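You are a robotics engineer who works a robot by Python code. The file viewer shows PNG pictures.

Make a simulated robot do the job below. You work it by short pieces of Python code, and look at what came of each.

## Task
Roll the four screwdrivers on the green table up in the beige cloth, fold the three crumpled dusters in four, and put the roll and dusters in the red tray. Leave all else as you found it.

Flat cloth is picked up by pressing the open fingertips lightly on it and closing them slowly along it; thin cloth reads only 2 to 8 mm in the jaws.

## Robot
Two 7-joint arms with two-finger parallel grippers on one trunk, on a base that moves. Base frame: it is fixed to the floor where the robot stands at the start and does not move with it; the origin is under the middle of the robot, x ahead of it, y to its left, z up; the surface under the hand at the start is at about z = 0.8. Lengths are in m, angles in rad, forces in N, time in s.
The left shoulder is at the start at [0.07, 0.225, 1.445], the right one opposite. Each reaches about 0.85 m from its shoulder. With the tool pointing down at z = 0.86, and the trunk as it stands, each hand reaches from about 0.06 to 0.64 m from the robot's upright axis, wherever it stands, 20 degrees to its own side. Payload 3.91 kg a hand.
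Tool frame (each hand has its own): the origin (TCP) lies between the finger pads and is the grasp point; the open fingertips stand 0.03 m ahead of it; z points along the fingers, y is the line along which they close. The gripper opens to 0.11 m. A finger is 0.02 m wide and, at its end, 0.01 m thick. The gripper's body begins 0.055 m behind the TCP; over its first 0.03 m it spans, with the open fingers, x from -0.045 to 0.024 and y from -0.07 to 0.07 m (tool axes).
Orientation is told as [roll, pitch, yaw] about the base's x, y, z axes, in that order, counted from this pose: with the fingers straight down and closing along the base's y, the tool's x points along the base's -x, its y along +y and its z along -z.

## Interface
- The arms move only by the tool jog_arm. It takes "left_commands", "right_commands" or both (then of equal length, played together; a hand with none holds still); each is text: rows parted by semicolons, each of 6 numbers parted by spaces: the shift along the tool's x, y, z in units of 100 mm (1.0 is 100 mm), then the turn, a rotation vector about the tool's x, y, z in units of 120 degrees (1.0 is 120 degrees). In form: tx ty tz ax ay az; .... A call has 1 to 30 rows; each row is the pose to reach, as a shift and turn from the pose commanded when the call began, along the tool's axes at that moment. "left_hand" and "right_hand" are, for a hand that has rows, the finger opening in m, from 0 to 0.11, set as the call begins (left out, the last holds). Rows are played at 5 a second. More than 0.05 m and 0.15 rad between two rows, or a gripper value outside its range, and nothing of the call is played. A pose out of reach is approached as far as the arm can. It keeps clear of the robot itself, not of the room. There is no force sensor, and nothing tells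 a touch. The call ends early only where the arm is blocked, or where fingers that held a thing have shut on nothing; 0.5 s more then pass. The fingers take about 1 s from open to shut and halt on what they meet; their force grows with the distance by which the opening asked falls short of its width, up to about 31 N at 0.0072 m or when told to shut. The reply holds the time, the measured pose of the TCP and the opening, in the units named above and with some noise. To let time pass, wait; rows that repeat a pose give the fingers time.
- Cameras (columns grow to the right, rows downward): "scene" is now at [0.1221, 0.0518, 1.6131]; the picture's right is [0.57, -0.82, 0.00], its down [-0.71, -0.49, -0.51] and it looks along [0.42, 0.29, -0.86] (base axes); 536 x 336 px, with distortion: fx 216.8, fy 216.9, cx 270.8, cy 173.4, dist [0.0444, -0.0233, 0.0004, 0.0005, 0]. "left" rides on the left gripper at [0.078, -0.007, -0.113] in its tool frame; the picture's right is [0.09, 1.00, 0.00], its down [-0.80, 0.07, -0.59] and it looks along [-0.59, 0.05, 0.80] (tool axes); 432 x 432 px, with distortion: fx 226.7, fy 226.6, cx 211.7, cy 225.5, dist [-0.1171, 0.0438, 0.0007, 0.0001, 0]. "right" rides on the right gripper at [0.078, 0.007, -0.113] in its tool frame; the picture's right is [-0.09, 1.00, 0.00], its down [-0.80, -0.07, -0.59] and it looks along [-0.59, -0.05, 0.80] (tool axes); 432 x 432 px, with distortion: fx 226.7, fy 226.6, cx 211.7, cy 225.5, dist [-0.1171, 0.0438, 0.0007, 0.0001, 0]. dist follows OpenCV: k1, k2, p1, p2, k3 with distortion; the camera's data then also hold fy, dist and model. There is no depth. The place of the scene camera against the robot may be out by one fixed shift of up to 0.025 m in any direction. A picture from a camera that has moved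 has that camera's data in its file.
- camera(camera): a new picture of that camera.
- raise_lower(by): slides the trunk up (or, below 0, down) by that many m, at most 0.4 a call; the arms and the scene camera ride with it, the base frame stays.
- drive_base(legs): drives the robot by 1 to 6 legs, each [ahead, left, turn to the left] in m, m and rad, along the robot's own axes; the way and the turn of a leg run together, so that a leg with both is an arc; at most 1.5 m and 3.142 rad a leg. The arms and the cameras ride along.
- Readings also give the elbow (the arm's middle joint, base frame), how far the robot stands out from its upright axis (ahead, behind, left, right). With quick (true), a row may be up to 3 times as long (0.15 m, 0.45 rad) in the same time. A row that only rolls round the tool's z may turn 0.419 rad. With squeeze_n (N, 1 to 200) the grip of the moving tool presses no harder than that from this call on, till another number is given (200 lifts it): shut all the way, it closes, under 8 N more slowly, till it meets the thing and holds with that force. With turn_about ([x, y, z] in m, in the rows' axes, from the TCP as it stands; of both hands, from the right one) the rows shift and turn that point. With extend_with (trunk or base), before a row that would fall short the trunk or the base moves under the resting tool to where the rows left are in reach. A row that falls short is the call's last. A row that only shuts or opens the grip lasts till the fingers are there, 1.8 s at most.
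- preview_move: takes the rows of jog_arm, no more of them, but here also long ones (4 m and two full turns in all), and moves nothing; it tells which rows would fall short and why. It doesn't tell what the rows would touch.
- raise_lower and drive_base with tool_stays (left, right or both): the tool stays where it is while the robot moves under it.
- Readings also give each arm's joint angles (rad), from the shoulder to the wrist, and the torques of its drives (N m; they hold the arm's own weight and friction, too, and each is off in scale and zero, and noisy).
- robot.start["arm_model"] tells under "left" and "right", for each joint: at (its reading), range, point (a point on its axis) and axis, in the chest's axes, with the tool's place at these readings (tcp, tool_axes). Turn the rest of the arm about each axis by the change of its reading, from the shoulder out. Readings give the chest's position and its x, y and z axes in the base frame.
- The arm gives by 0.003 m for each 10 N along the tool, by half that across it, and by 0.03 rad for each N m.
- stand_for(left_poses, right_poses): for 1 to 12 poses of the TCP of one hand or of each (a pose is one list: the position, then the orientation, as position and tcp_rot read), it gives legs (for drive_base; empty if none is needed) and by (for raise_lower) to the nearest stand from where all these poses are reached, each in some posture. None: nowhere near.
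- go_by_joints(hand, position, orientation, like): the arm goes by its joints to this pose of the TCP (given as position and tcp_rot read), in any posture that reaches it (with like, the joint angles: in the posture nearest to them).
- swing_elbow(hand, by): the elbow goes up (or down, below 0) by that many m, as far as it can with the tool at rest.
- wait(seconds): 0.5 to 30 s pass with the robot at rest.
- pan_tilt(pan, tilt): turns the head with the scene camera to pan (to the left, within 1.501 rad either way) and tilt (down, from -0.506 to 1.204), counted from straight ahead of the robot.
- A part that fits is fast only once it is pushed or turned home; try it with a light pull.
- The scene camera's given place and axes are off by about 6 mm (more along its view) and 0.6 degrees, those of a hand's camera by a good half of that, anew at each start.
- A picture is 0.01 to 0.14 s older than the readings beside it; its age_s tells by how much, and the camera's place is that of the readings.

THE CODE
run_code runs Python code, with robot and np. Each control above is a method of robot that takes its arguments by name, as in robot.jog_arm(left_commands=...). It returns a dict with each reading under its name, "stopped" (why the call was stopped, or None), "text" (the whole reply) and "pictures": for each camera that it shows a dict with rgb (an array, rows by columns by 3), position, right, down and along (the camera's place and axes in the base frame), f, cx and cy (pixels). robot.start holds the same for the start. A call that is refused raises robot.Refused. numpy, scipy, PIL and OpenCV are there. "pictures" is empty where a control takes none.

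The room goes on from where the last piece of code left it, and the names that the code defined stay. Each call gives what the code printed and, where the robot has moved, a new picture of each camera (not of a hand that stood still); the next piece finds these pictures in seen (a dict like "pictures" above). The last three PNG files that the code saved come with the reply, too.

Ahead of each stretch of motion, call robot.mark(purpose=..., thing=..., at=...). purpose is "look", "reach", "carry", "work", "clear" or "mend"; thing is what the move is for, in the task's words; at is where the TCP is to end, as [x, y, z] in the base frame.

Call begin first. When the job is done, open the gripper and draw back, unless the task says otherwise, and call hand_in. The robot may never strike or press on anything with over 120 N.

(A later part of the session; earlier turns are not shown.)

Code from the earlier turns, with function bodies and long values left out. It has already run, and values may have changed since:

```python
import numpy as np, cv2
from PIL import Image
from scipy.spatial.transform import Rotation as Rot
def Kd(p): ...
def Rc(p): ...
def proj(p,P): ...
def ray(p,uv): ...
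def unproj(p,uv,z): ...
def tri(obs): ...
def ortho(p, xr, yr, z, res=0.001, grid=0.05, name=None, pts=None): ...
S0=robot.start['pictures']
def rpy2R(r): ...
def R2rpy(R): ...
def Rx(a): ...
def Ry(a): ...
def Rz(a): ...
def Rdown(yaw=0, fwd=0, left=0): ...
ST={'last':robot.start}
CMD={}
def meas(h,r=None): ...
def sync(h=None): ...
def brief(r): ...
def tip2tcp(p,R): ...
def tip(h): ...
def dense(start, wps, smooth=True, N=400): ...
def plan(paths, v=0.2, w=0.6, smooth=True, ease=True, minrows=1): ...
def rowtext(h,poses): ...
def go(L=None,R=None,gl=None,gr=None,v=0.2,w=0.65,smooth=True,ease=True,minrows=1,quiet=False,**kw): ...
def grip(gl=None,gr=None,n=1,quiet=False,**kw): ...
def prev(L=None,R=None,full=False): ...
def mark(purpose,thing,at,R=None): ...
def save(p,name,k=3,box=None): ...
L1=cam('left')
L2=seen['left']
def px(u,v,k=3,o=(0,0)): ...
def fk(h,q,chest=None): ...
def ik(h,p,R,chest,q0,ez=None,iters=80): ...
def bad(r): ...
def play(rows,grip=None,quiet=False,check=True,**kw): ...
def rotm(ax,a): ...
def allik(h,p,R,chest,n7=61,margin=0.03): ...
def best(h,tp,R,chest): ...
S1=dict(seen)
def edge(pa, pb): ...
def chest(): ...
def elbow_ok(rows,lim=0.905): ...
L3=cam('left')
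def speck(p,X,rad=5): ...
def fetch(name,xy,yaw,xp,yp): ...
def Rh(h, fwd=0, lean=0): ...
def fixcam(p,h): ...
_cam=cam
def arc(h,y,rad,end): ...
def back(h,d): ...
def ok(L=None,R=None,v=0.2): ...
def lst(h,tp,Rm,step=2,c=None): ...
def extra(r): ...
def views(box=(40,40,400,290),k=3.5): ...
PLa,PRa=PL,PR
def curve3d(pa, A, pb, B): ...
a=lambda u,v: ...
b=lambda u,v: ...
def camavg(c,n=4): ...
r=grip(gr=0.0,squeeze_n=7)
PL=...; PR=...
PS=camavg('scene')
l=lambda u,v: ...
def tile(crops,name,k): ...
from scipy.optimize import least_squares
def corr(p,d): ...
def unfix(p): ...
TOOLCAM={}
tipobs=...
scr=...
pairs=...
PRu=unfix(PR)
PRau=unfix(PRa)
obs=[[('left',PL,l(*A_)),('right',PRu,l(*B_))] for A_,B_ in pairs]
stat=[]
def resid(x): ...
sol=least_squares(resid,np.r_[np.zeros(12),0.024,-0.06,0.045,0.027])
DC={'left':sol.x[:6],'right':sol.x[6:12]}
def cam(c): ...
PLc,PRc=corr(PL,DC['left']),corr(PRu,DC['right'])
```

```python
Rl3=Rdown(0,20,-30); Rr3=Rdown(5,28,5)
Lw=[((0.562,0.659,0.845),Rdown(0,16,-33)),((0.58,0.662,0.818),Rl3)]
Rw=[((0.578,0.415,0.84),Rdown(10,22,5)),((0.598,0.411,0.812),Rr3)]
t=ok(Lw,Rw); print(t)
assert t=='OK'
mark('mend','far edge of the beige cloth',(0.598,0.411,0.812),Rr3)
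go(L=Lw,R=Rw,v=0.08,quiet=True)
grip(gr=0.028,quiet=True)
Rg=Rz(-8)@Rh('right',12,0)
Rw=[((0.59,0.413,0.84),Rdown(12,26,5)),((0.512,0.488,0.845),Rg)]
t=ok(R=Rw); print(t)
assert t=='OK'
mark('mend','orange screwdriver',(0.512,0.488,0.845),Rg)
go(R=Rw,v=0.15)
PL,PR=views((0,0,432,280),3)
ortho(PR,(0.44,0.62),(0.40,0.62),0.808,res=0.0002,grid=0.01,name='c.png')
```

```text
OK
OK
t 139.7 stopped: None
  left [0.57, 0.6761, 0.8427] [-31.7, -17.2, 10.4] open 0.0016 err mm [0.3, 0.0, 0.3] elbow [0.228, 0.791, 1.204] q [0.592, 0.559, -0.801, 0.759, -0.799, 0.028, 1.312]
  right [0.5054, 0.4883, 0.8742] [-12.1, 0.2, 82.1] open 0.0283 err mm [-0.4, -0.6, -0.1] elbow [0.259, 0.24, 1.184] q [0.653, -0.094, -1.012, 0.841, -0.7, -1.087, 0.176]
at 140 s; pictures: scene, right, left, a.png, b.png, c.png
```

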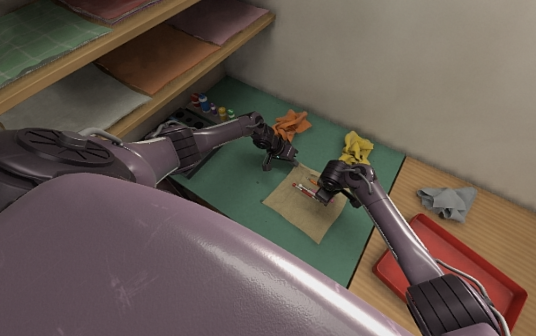

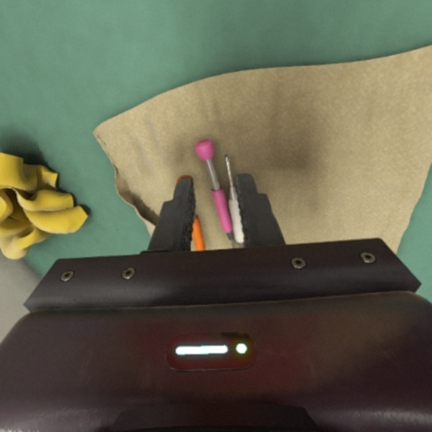

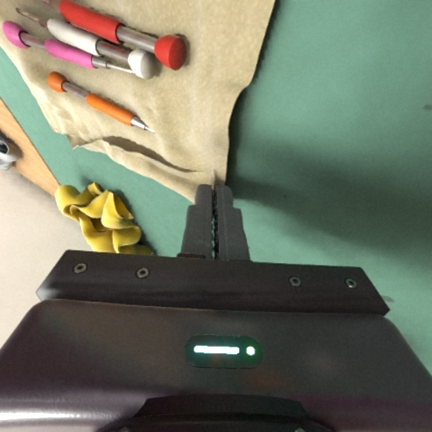

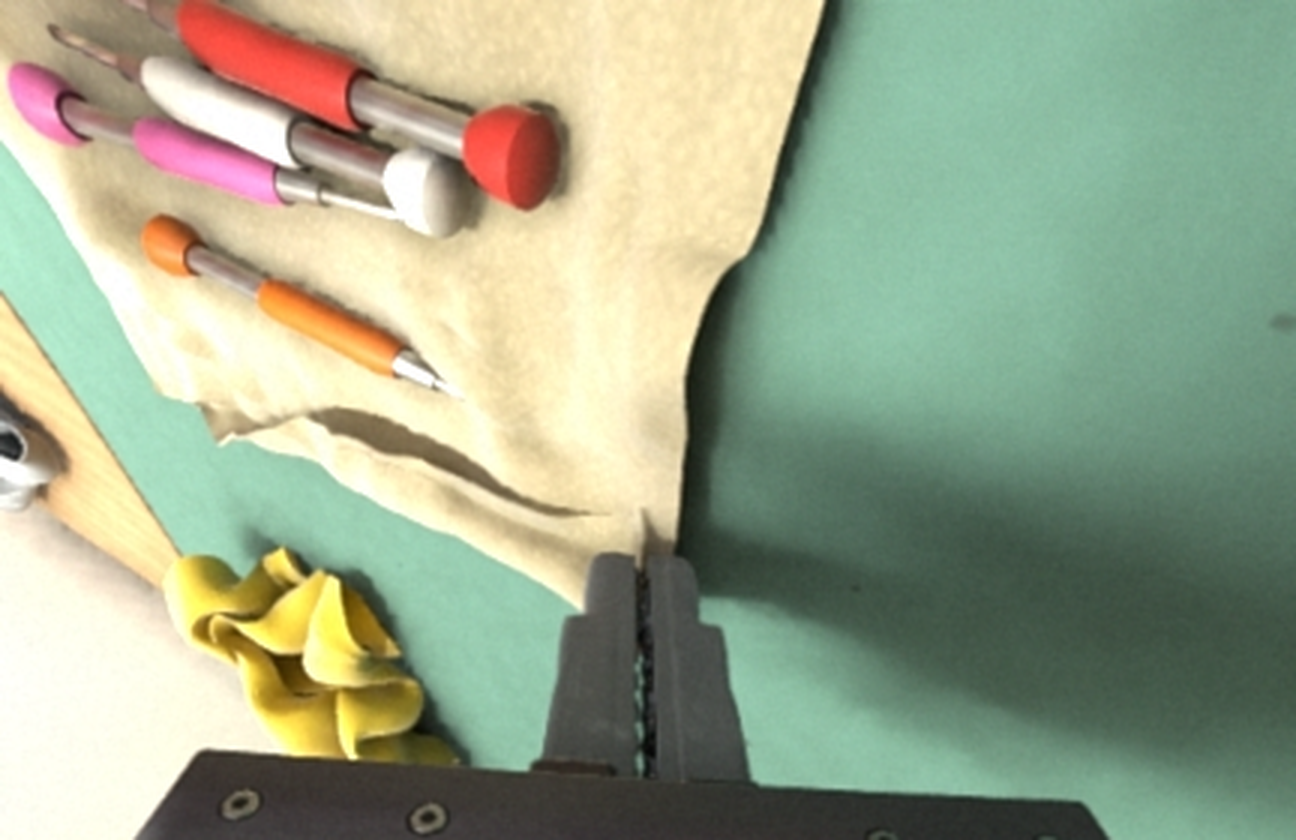

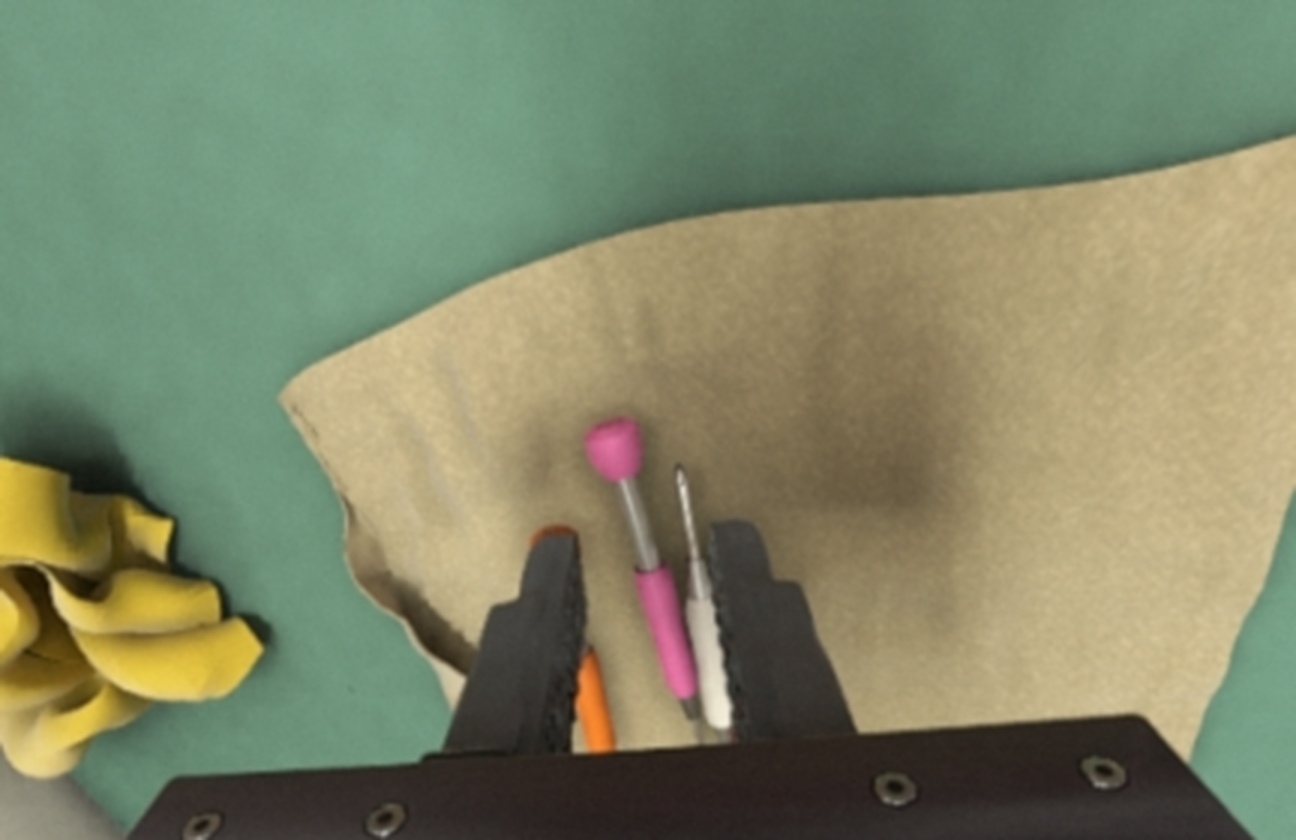

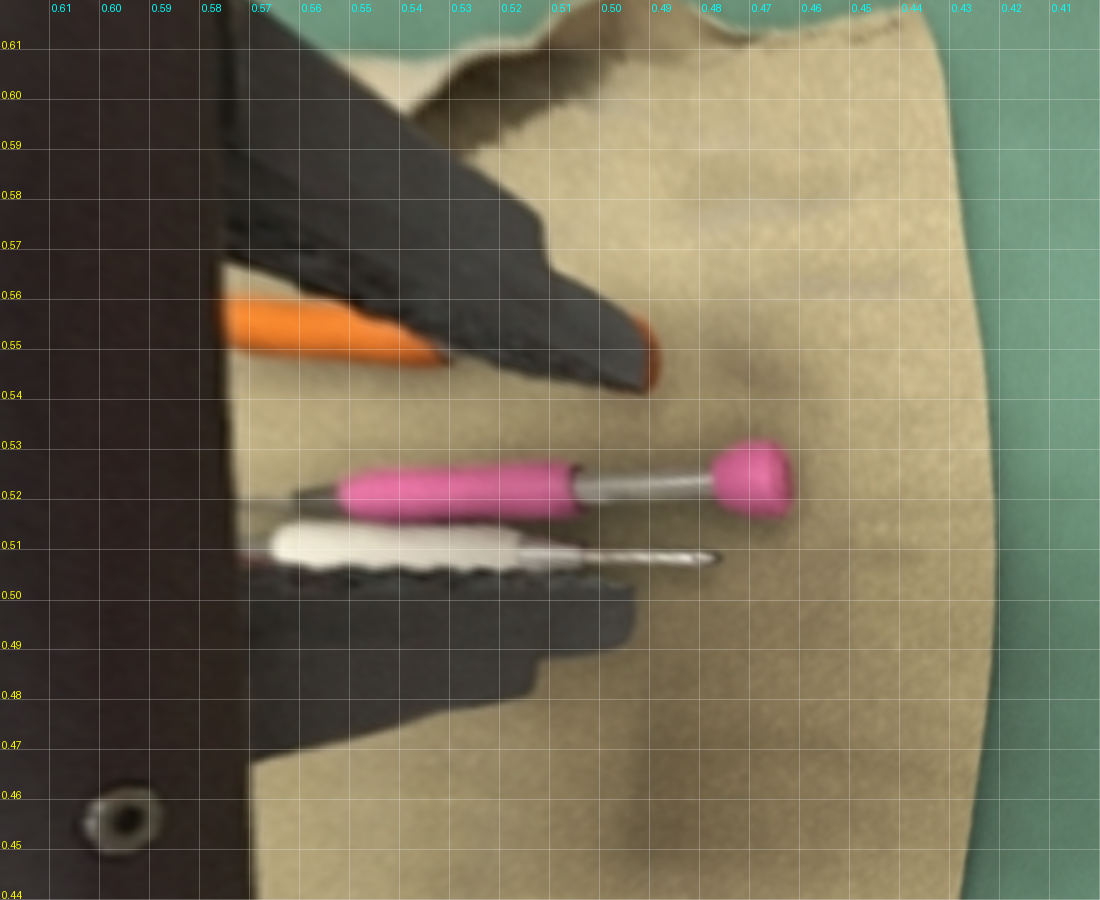

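```python
PS=camavg('scene'); ortho(PS,(0.30,0.66),(0.38,0.74),0.802,res=0.0004,grid=0.02,name='a.png')
for nm,u,z in (('cap',(170,245),0.809),('h0',(262,290),0.808),('h1',(400,362),0.808),('entry',(462,396),0.806)): print(nm,unproj(PL,px(*u),z).round(4))
for f,ln in ((15,0),(22,0),(22,6),(28,4)):
    Rg=Rz(-7)@Rh('right',f,ln)
    print(f,ln,ok(R=[((0.543,0.495,0.83),Rg),((0.549,0.497,0.805),Rg),((0.544,0.452,0.81),Rg)]))
```

```text
cap [[0.5486 0.497  0.809 ]]
h0 [[0.551  0.5331 0.808 ]]
h1 [[0.5547 0.583  0.808 ]]
entry [[0.5584 0.601  0.806 ]]
15 0 [4] right hand would fall short: row 2 (row 2: the arm would meet the robot's body; short by 0.009 m and 0.0 rad; another posture of the arm reaches the l
22 0 OK
22 6 OK
28 4 OK
at 140 s; pictures: scene, a.png
```

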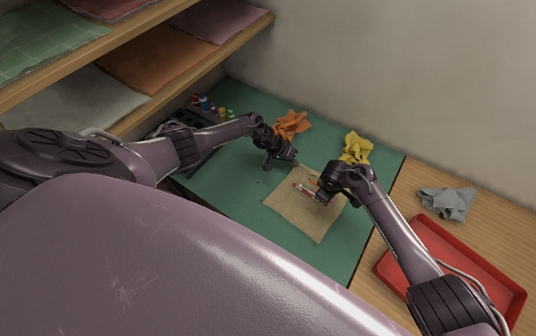

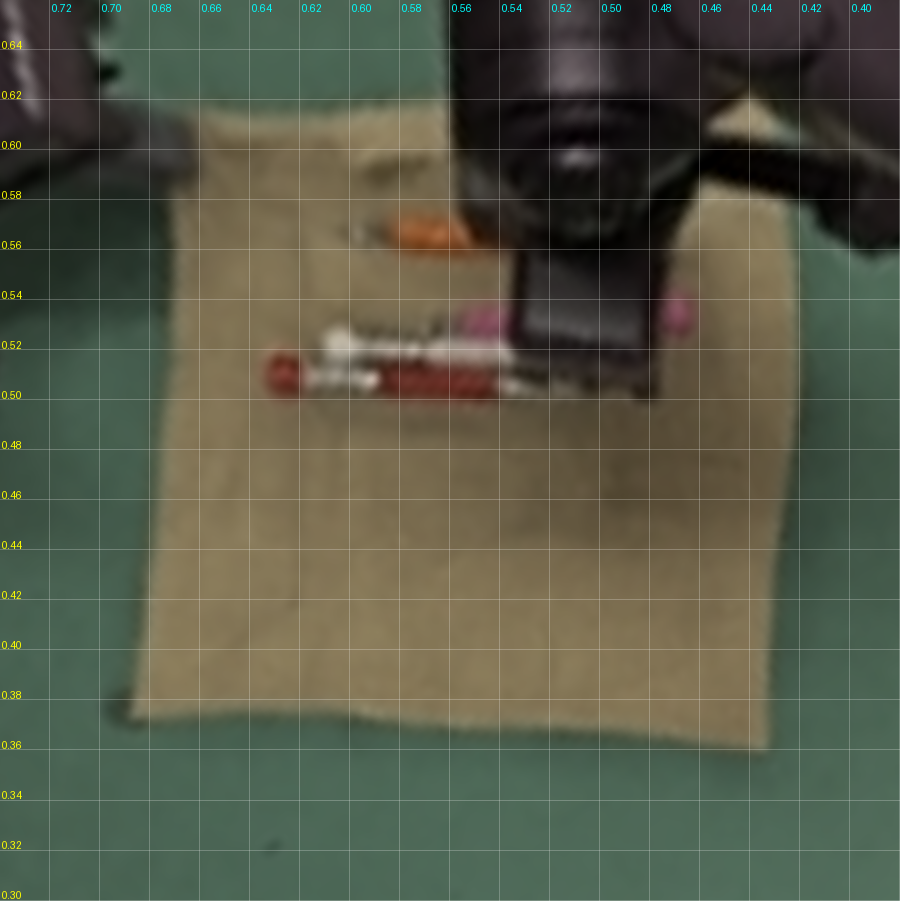

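```python
Rg=Rz(-4.5)@Rh('right',21,0)
mark('mend','orange screwdriver',(0.5498,0.497,0.8065),Rg)
go(R=[((0.541,0.496,0.828),Rg),((0.5498,0.497,0.8065),Rg)],gr=0.023,v=0.07)
r=grip(gr=0.0,squeeze_n=12); 
save(cam('right'),'c.png',5,(110,110,330,270))
assert 0.008<r['right_opening']<0.018
mark('mend','orange screwdriver',(0.548,0.452,0.817),Rg)
go(R=[((0.549,0.478,0.8095),Rg),((0.548,0.452,0.817),Rg)],v=0.04)
PL,PR=views((0,0,432,280),3)
```

```text
t 141.5 stopped: stopped in row 6 (right hand): the arm was blocked; the commanded pose is now the measured one
  left [0.5706, 0.6761, 0.8424] [-31.7, -17.2, 10.4] open 0.0016 err mm [0.9, 0.0, -0.0] elbow [0.228, 0.791, 1.204] q [0.593, 0.557, -0.803, 0.756, -0.799, 0.028, 1.312]
  right [0.5374, 0.4974, 0.8434] [-20.9, -0.3, 85.4] open 0.0242 err mm [-1.7, -0.4, 8.9] elbow [0.268, 0.262, 1.198] q [0.719, -0.162, -1.236, 0.635, -0.433, -0.88, 0.068]
["right joints allow a turn about the tool's z of: [0.873, -1.571]", 'stopped in row 6 (right hand): the arm was blocked; the commanded pose is now the measured one']
Traceback (most recent call last):
  File "code63", line 4, in <module>
    go(R=[((0.541,0.496,0.828),Rg),((0.5498,0.497,0.8065),Rg)],gr=0.023,v=0.07)
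    ~~^^^^^^^^^^^^^^^^^^^^^^^^^^^^^^^^^^^^^^^^^^^^^^^^^^^^^^^^^^^^^^^^^^^^^^^^^
  File "code4", line 85, in go
    return play(plan(paths,v,w,smooth,ease,minrows),g,quiet,**kw)
  File "code10", line 51, in play
    raise RuntimeError('stopped: '+str(r['stopped']))
RuntimeError: stopped: stopped in row 6 (right hand): the arm was blocked; the commanded pose is now the measured one
at 141 s; pictures: scene, right
```

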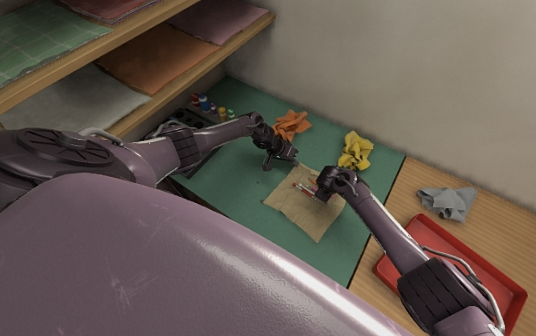

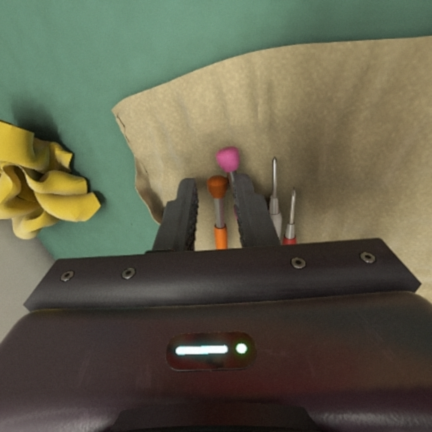

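```python
PL,PR=views((0,0,432,280),3)
ortho(PR,(0.46,0.62),(0.42,0.60),0.808,res=0.0002,grid=0.01,name='c.png')
print(tip('right'),ST['last']['right_joint torques'])
```

```text
[0.54808557 0.49668608 0.81537664] [13.55, -5.92, 2.31, 6.39, 0.51, -0.08, -0.02]
at 142 s; pictures: a.png, b.png, c.png
```

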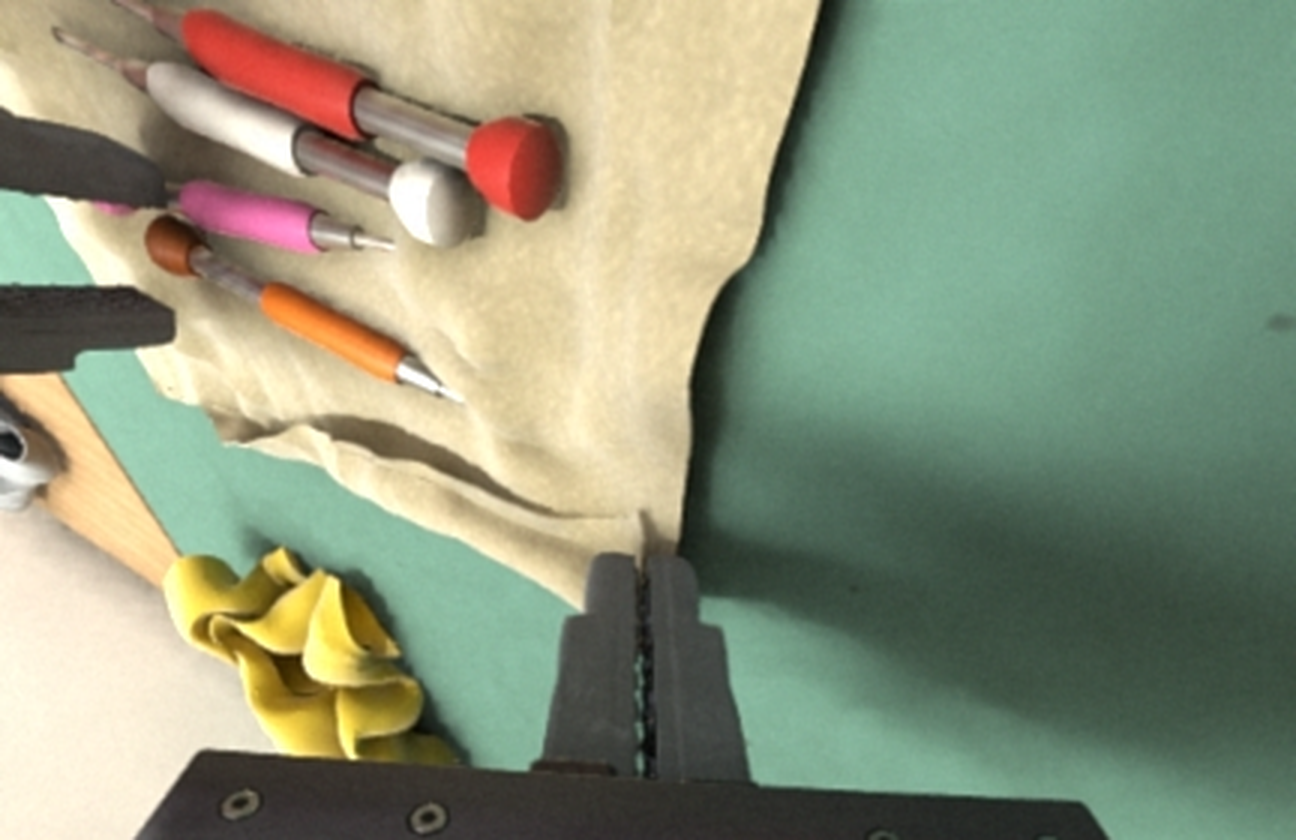

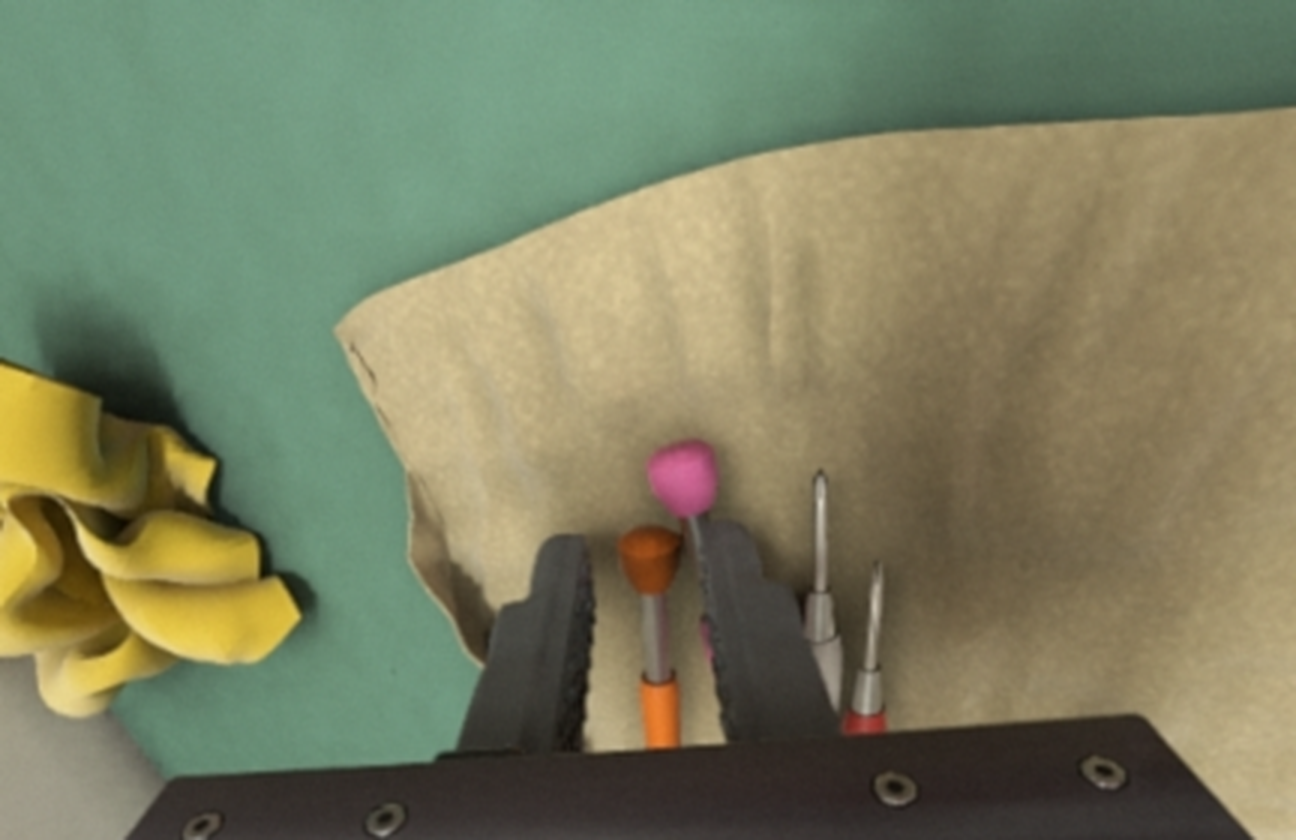

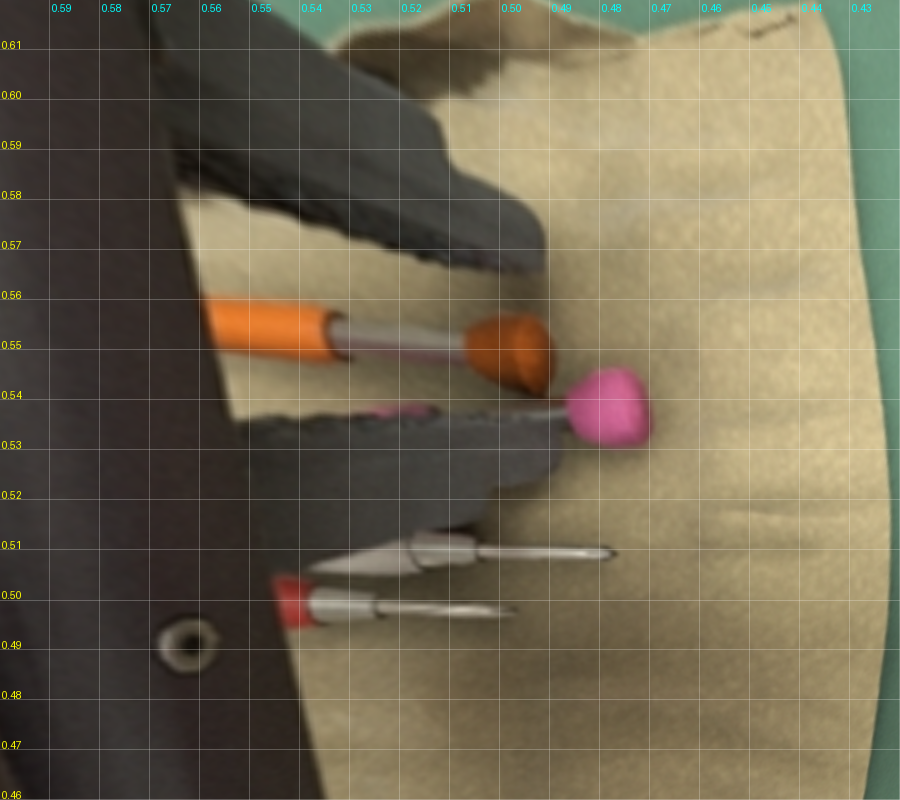

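```python
sync('right')
mark('mend','orange screwdriver',(0.553,0.559,0.87))
go(R=[(back('right',0.035),CMD['right'][1]),((0.40,0.36,0.90),Rh('right',5,0))],v=0.2,gr=0.034,quiet=True)
grip(gl=0.022,squeeze_n=15,quiet=True)
Lw=[(back('left',0.03)+[0,0.005,0.005],CMD['left'][1]),((0.565,0.63,0.875),Rdown(-45,10,-12)),((0.552,0.56,0.845),Rdown(-94.5))]
t=ok(L=Lw); print(t); assert t=='OK'
go(L=Lw,v=0.15)
PL=cam('left'); save(PL,'a.png',3,(0,0,432,280)); ortho(PL,(0.46,0.66),(0.46,0.69),0.8075,res=0.0002,grid=0.01,name='b.png')
PS=camavg('scene'); ortho(PS,(0.30,0.66),(0.38,0.74),0.802,res=0.0004,grid=0.02,name='c.png')
```

```text
OK
t 149.2 stopped: None
  left [0.552, 0.5594, 0.8757] [-0.1, -0.1, -94.5] open 0.0216 err mm [0.0, -0.6, 0.7] elbow [0.322, 0.694, 1.257] q [1.004, 0.23, -1.415, 0.707, -1.136, -0.354, 0.274]
  right [0.396, 0.3593, 0.9301] [-5.0, -0.1, 90.1] open 0.0343 err mm [-1.4, -0.7, 0.2] elbow [0.106, 0.199, 1.116] q [0.054, 0.007, -0.302, 1.609, -1.318, -1.574, 0.049]
at 149 s; pictures: scene, right, left, a.png, b.png, c.png
```

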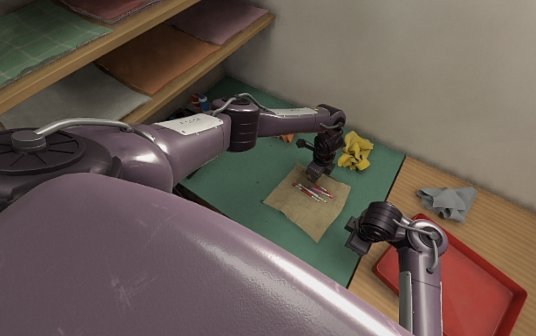

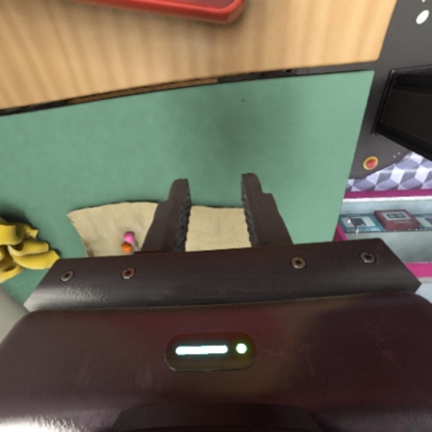

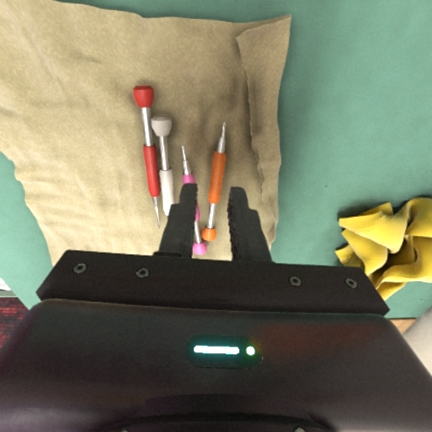

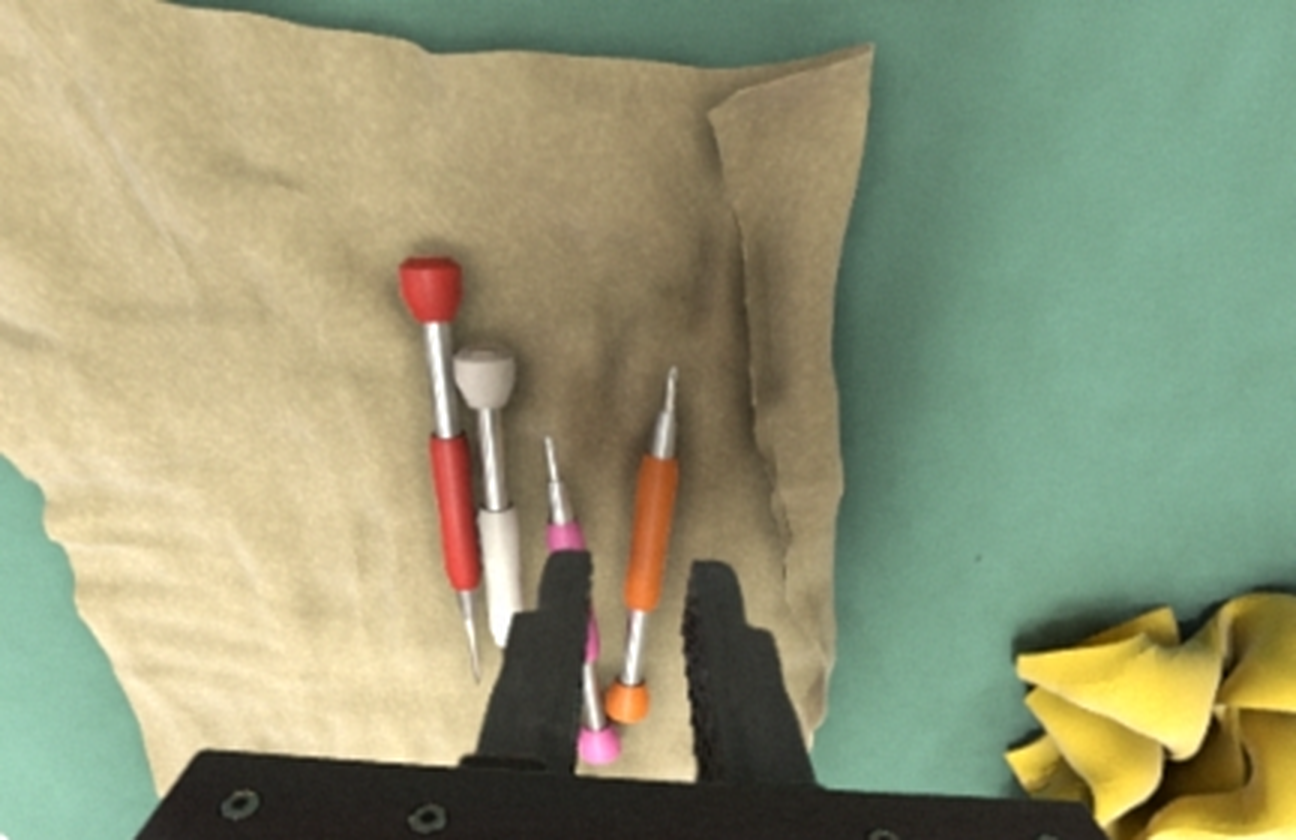

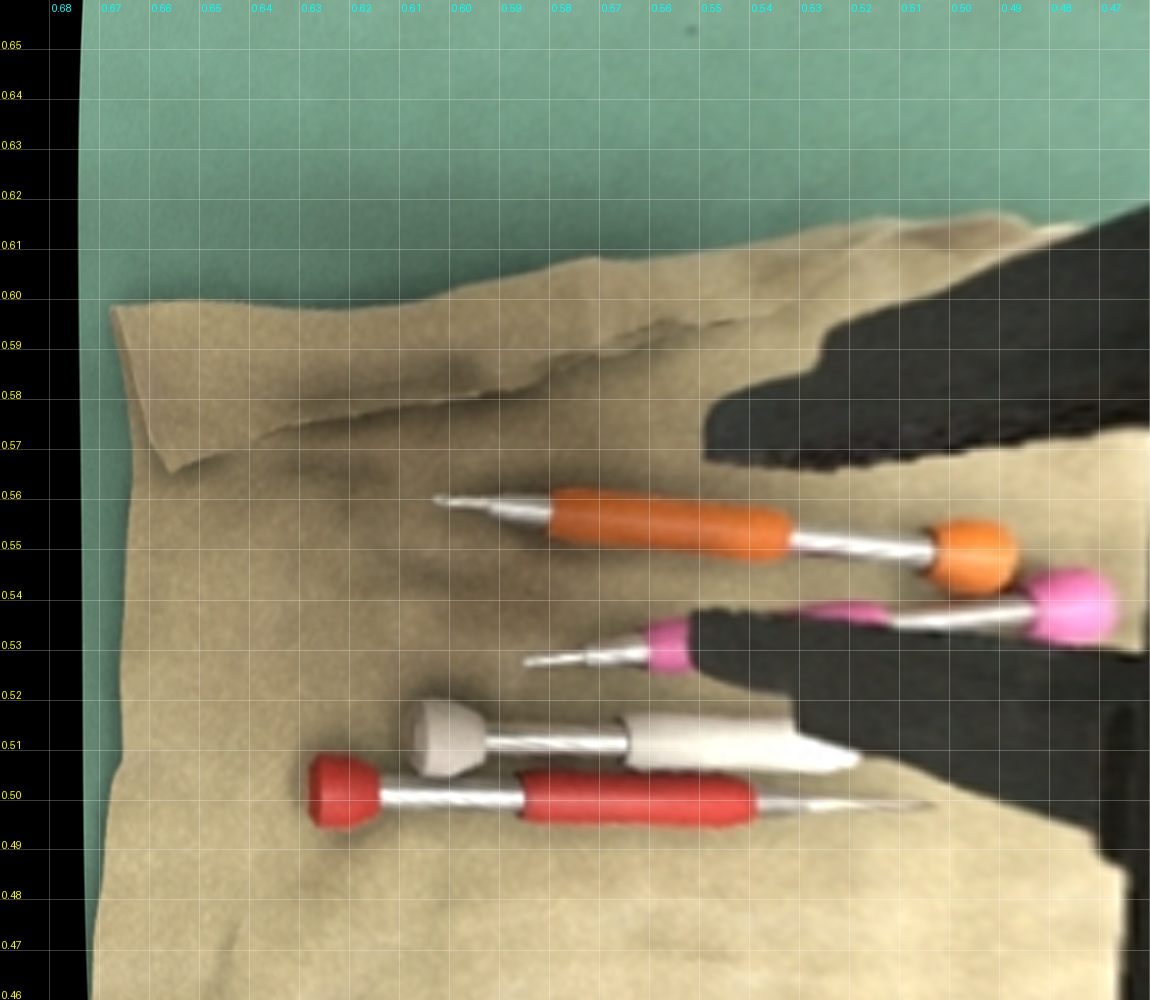

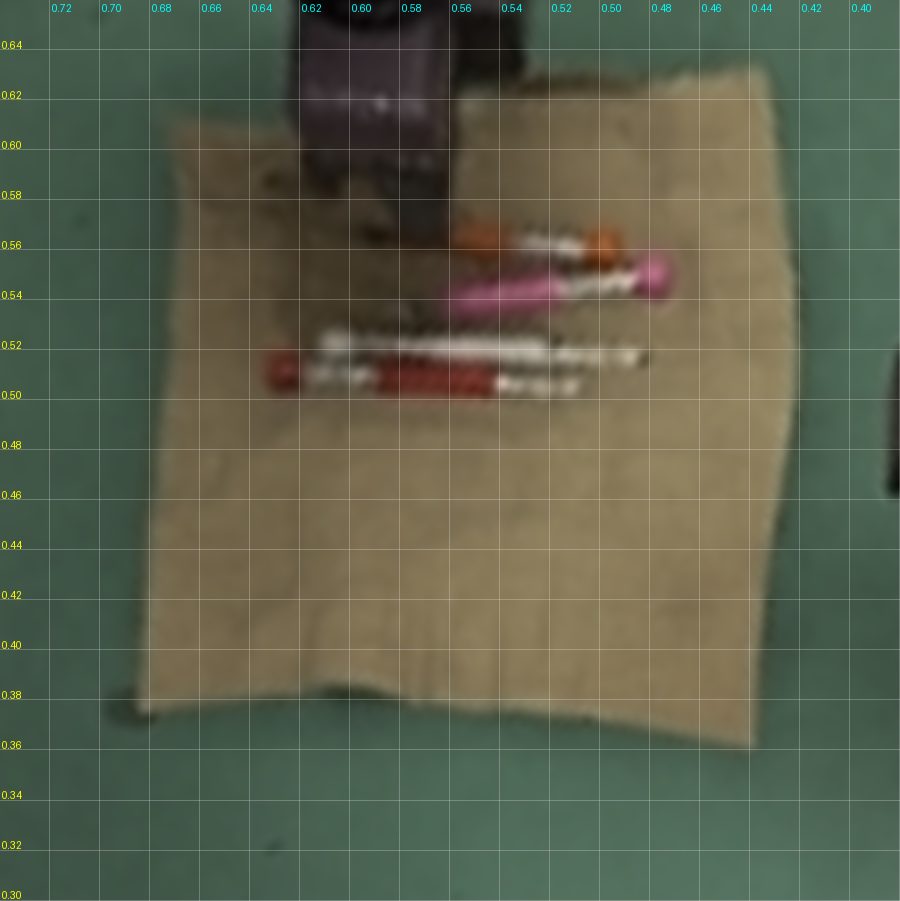

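```python
Ro=Rdown(-95)
mark('mend','orange screwdriver',(0.5555,0.567,0.8335))
go(L=[((0.5555,0.567,0.822),Ro),((0.5557,0.567,0.8035),Ro)],v=0.06,quiet=True)
r=grip(gl=0.0,squeeze_n=12,quiet=True); print(r['left_opening'])
assert 0.007<r['left_opening']<0.013
go(L=[((0.558,0.556,0.811),Ro),((0.559,0.536,0.82),Ro),((0.55,0.533,0.84),Ro)],v=0.05)
PL=cam('left'); save(PL,'a.png',3,(0,0,432,280))
```

```text
0.0087
t 155.4 stopped: None
  left [0.55, 0.5325, 0.8708] [-0.1, 0.1, -94.9] open 0.0087 err mm [0.0, -0.5, 0.8] elbow [0.323, 0.671, 1.254] q [0.998, 0.154, -1.415, 0.642, -1.126, -0.372, 0.274]
  right [0.3961, 0.3591, 0.9301] [-5.0, -0.1, 90.1] open 0.0343 err mm [-1.3, -0.9, 0.2] elbow [0.106, 0.199, 1.116] q [0.056, 0.007, -0.302, 1.609, -1.318, -1.574, 0.049]
at 155 s; pictures: scene, left, a.png
```

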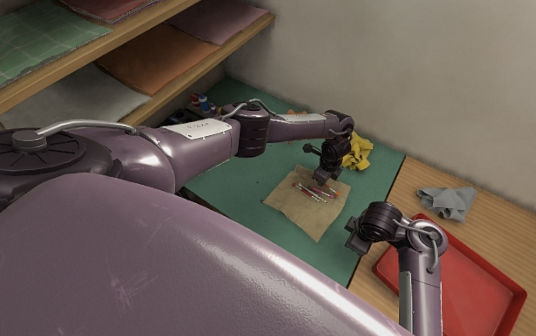

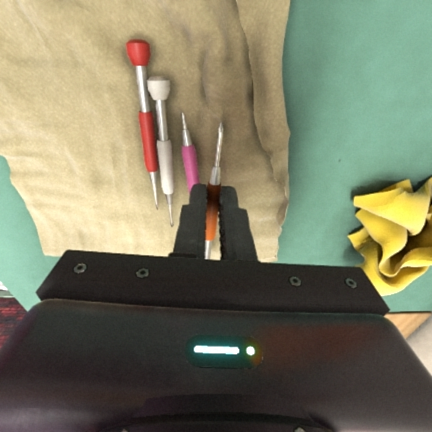

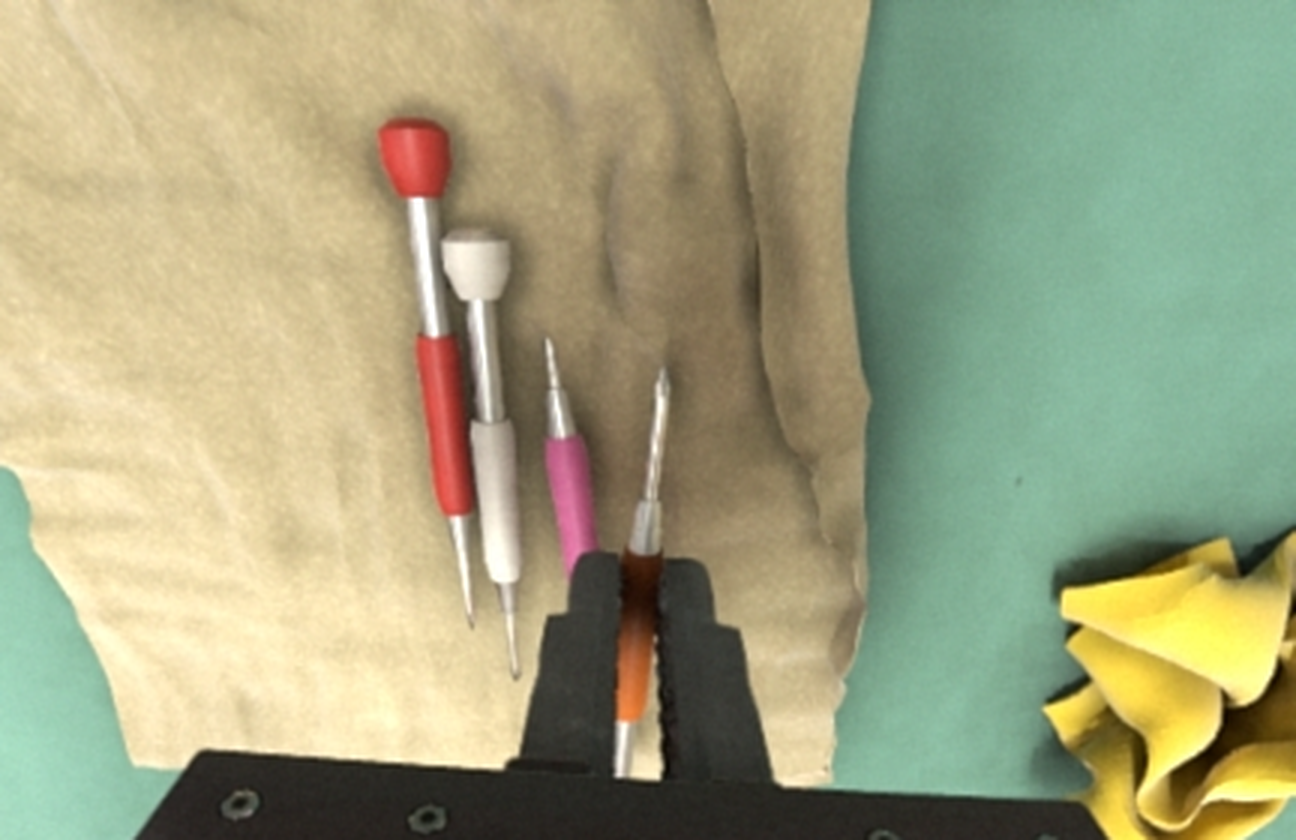

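```python
Rp=Rdown(-92)
mark('mend','orange screwdriver',(0.438,0.5585,0.8345))
go(L=[((0.49,0.548,0.845),Rdown(-93)),((0.441,0.558,0.828),Rp),((0.438,0.5585,0.8047),Rp)],v=0.14,quiet=True)
grip(gl=0.017,quiet=True)
Rk=Rdown(-84)
mark('mend','pink screwdriver',(0.535,0.522,0.855))
go(L=[((0.441,0.558,0.83),Rp),((0.49,0.54,0.842),Rdown(-88)),((0.535,0.522,0.826),Rk)],v=0.14)
PL=cam('left'); save(PL,'a.png',3,(0,0,432,280)); ortho(PL,(0.41,0.58),(0.45,0.64),0.8075,res=0.0002,grid=0.01,name='b.png')
```

```text
t 160.9 stopped: None
  left [0.5344, 0.5225, 0.8563] [-0.2, 0.2, -83.7] open 0.0168 err mm [-0.6, 0.5, 0.3] elbow [0.316, 0.671, 1.243] q [0.949, 0.154, -1.386, 0.672, -1.105, -0.422, 0.468]
  right [0.3959, 0.3592, 0.9305] [-5.1, -0.1, 90.1] open 0.0343 err mm [-1.5, -0.8, 0.6] elbow [0.106, 0.2, 1.115] q [0.054, 0.003, -0.298, 1.611, -1.319, -1.578, 0.047]
at 161 s; pictures: scene, left, a.png, b.png
```

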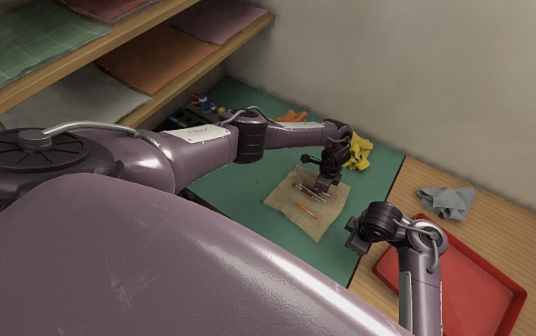

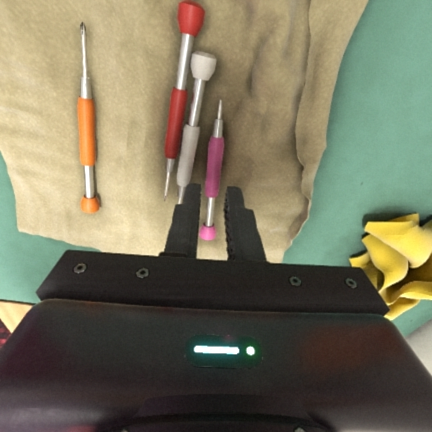

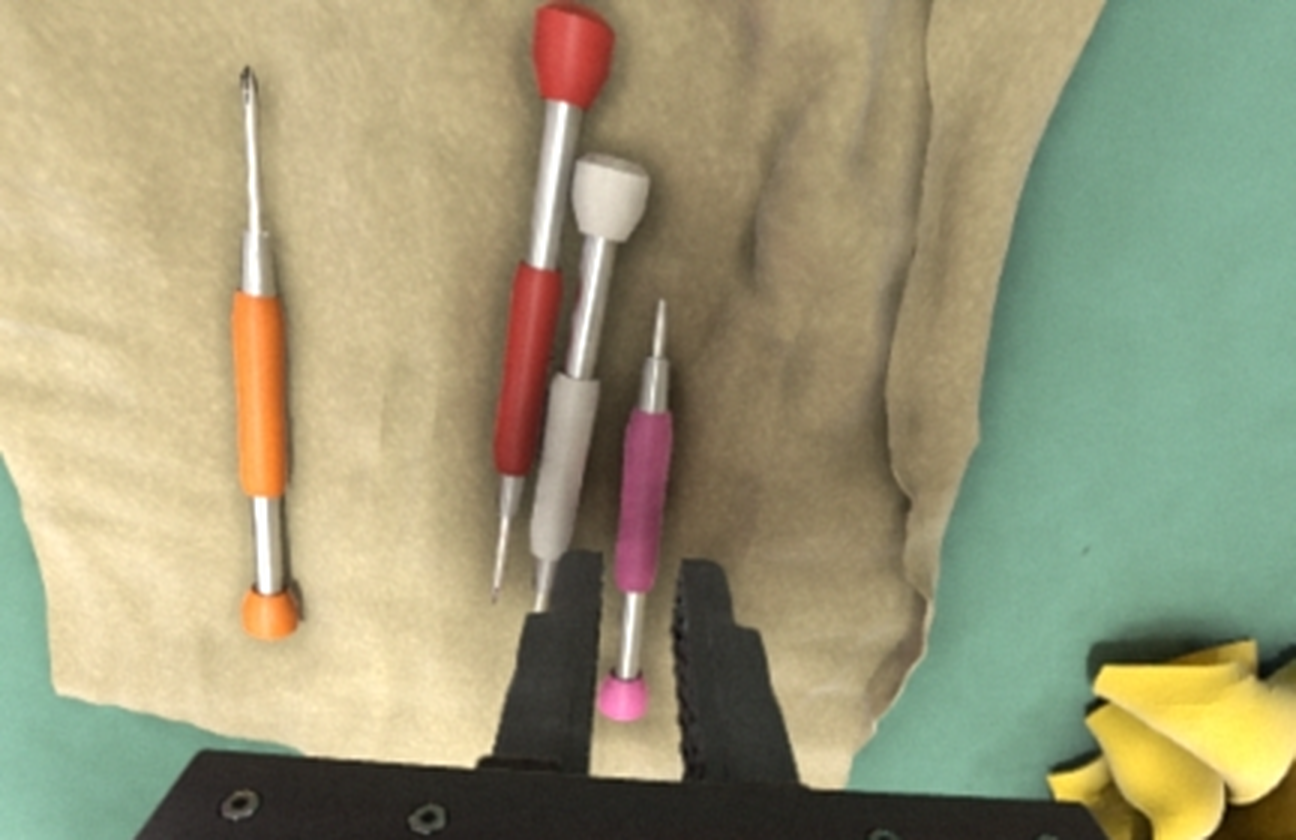

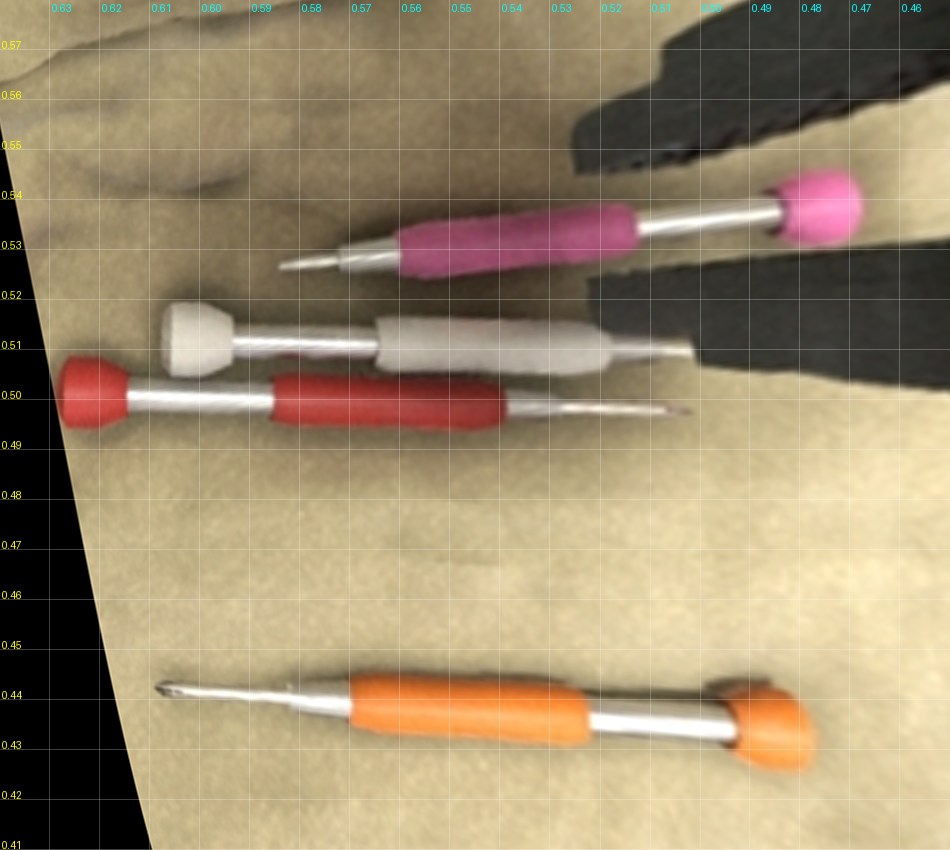

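```python
go(L=[((0.5353,0.5205,0.8035),Rk)],v=0.05,quiet=True)
r=grip(gl=0.0,squeeze_n=12,quiet=True); print(r['left_opening'])
assert 0.007<r['left_opening']<0.013
Rq=Rdown(-94)
mark('mend','pink screwdriver',(0.4508,0.548,0.844))
go(L=[((0.5365,0.508,0.808),Rk),((0.538,0.492,0.815),Rk),((0.53,0.492,0.838),Rdown(-85))],v=0.06,quiet=True)
save(cam('left'),'c.png',2,(0,0,432,280))
go(L=[((0.485,0.525,0.84),Rdown(-90)),((0.453,0.546,0.828),Rq),((0.4508,0.548,0.8145),Rq)],v=0.12)
PL=cam('left'); save(PL,'a.png',3,(0,0,432,280)); ortho(PL,(0.41,0.58),(0.45,0.66),0.8075,res=0.0002,grid=0.01,name='b.png')
```

```text
0.0097
t 167.0 stopped: None
  left [0.4511, 0.5483, 0.8453] [0.0, -0.2, -93.6] open 0.0097 err mm [0.3, 0.3, 0.8] elbow [0.28, 0.755, 1.23] q [0.843, 0.44, -1.457, 1.18, -1.077, -0.501, 0.506]
  right [0.396, 0.3593, 0.9304] [-5.0, -0.1, 90.1] open 0.0343 err mm [-1.4, -0.7, 0.5] elbow [0.106, 0.1991, 1.116] q [0.056, 0.007, -0.302, 1.607, -1.318, -1.574, 0.047]
at 167 s; pictures: scene, left, c.png, a.png, b.png
```

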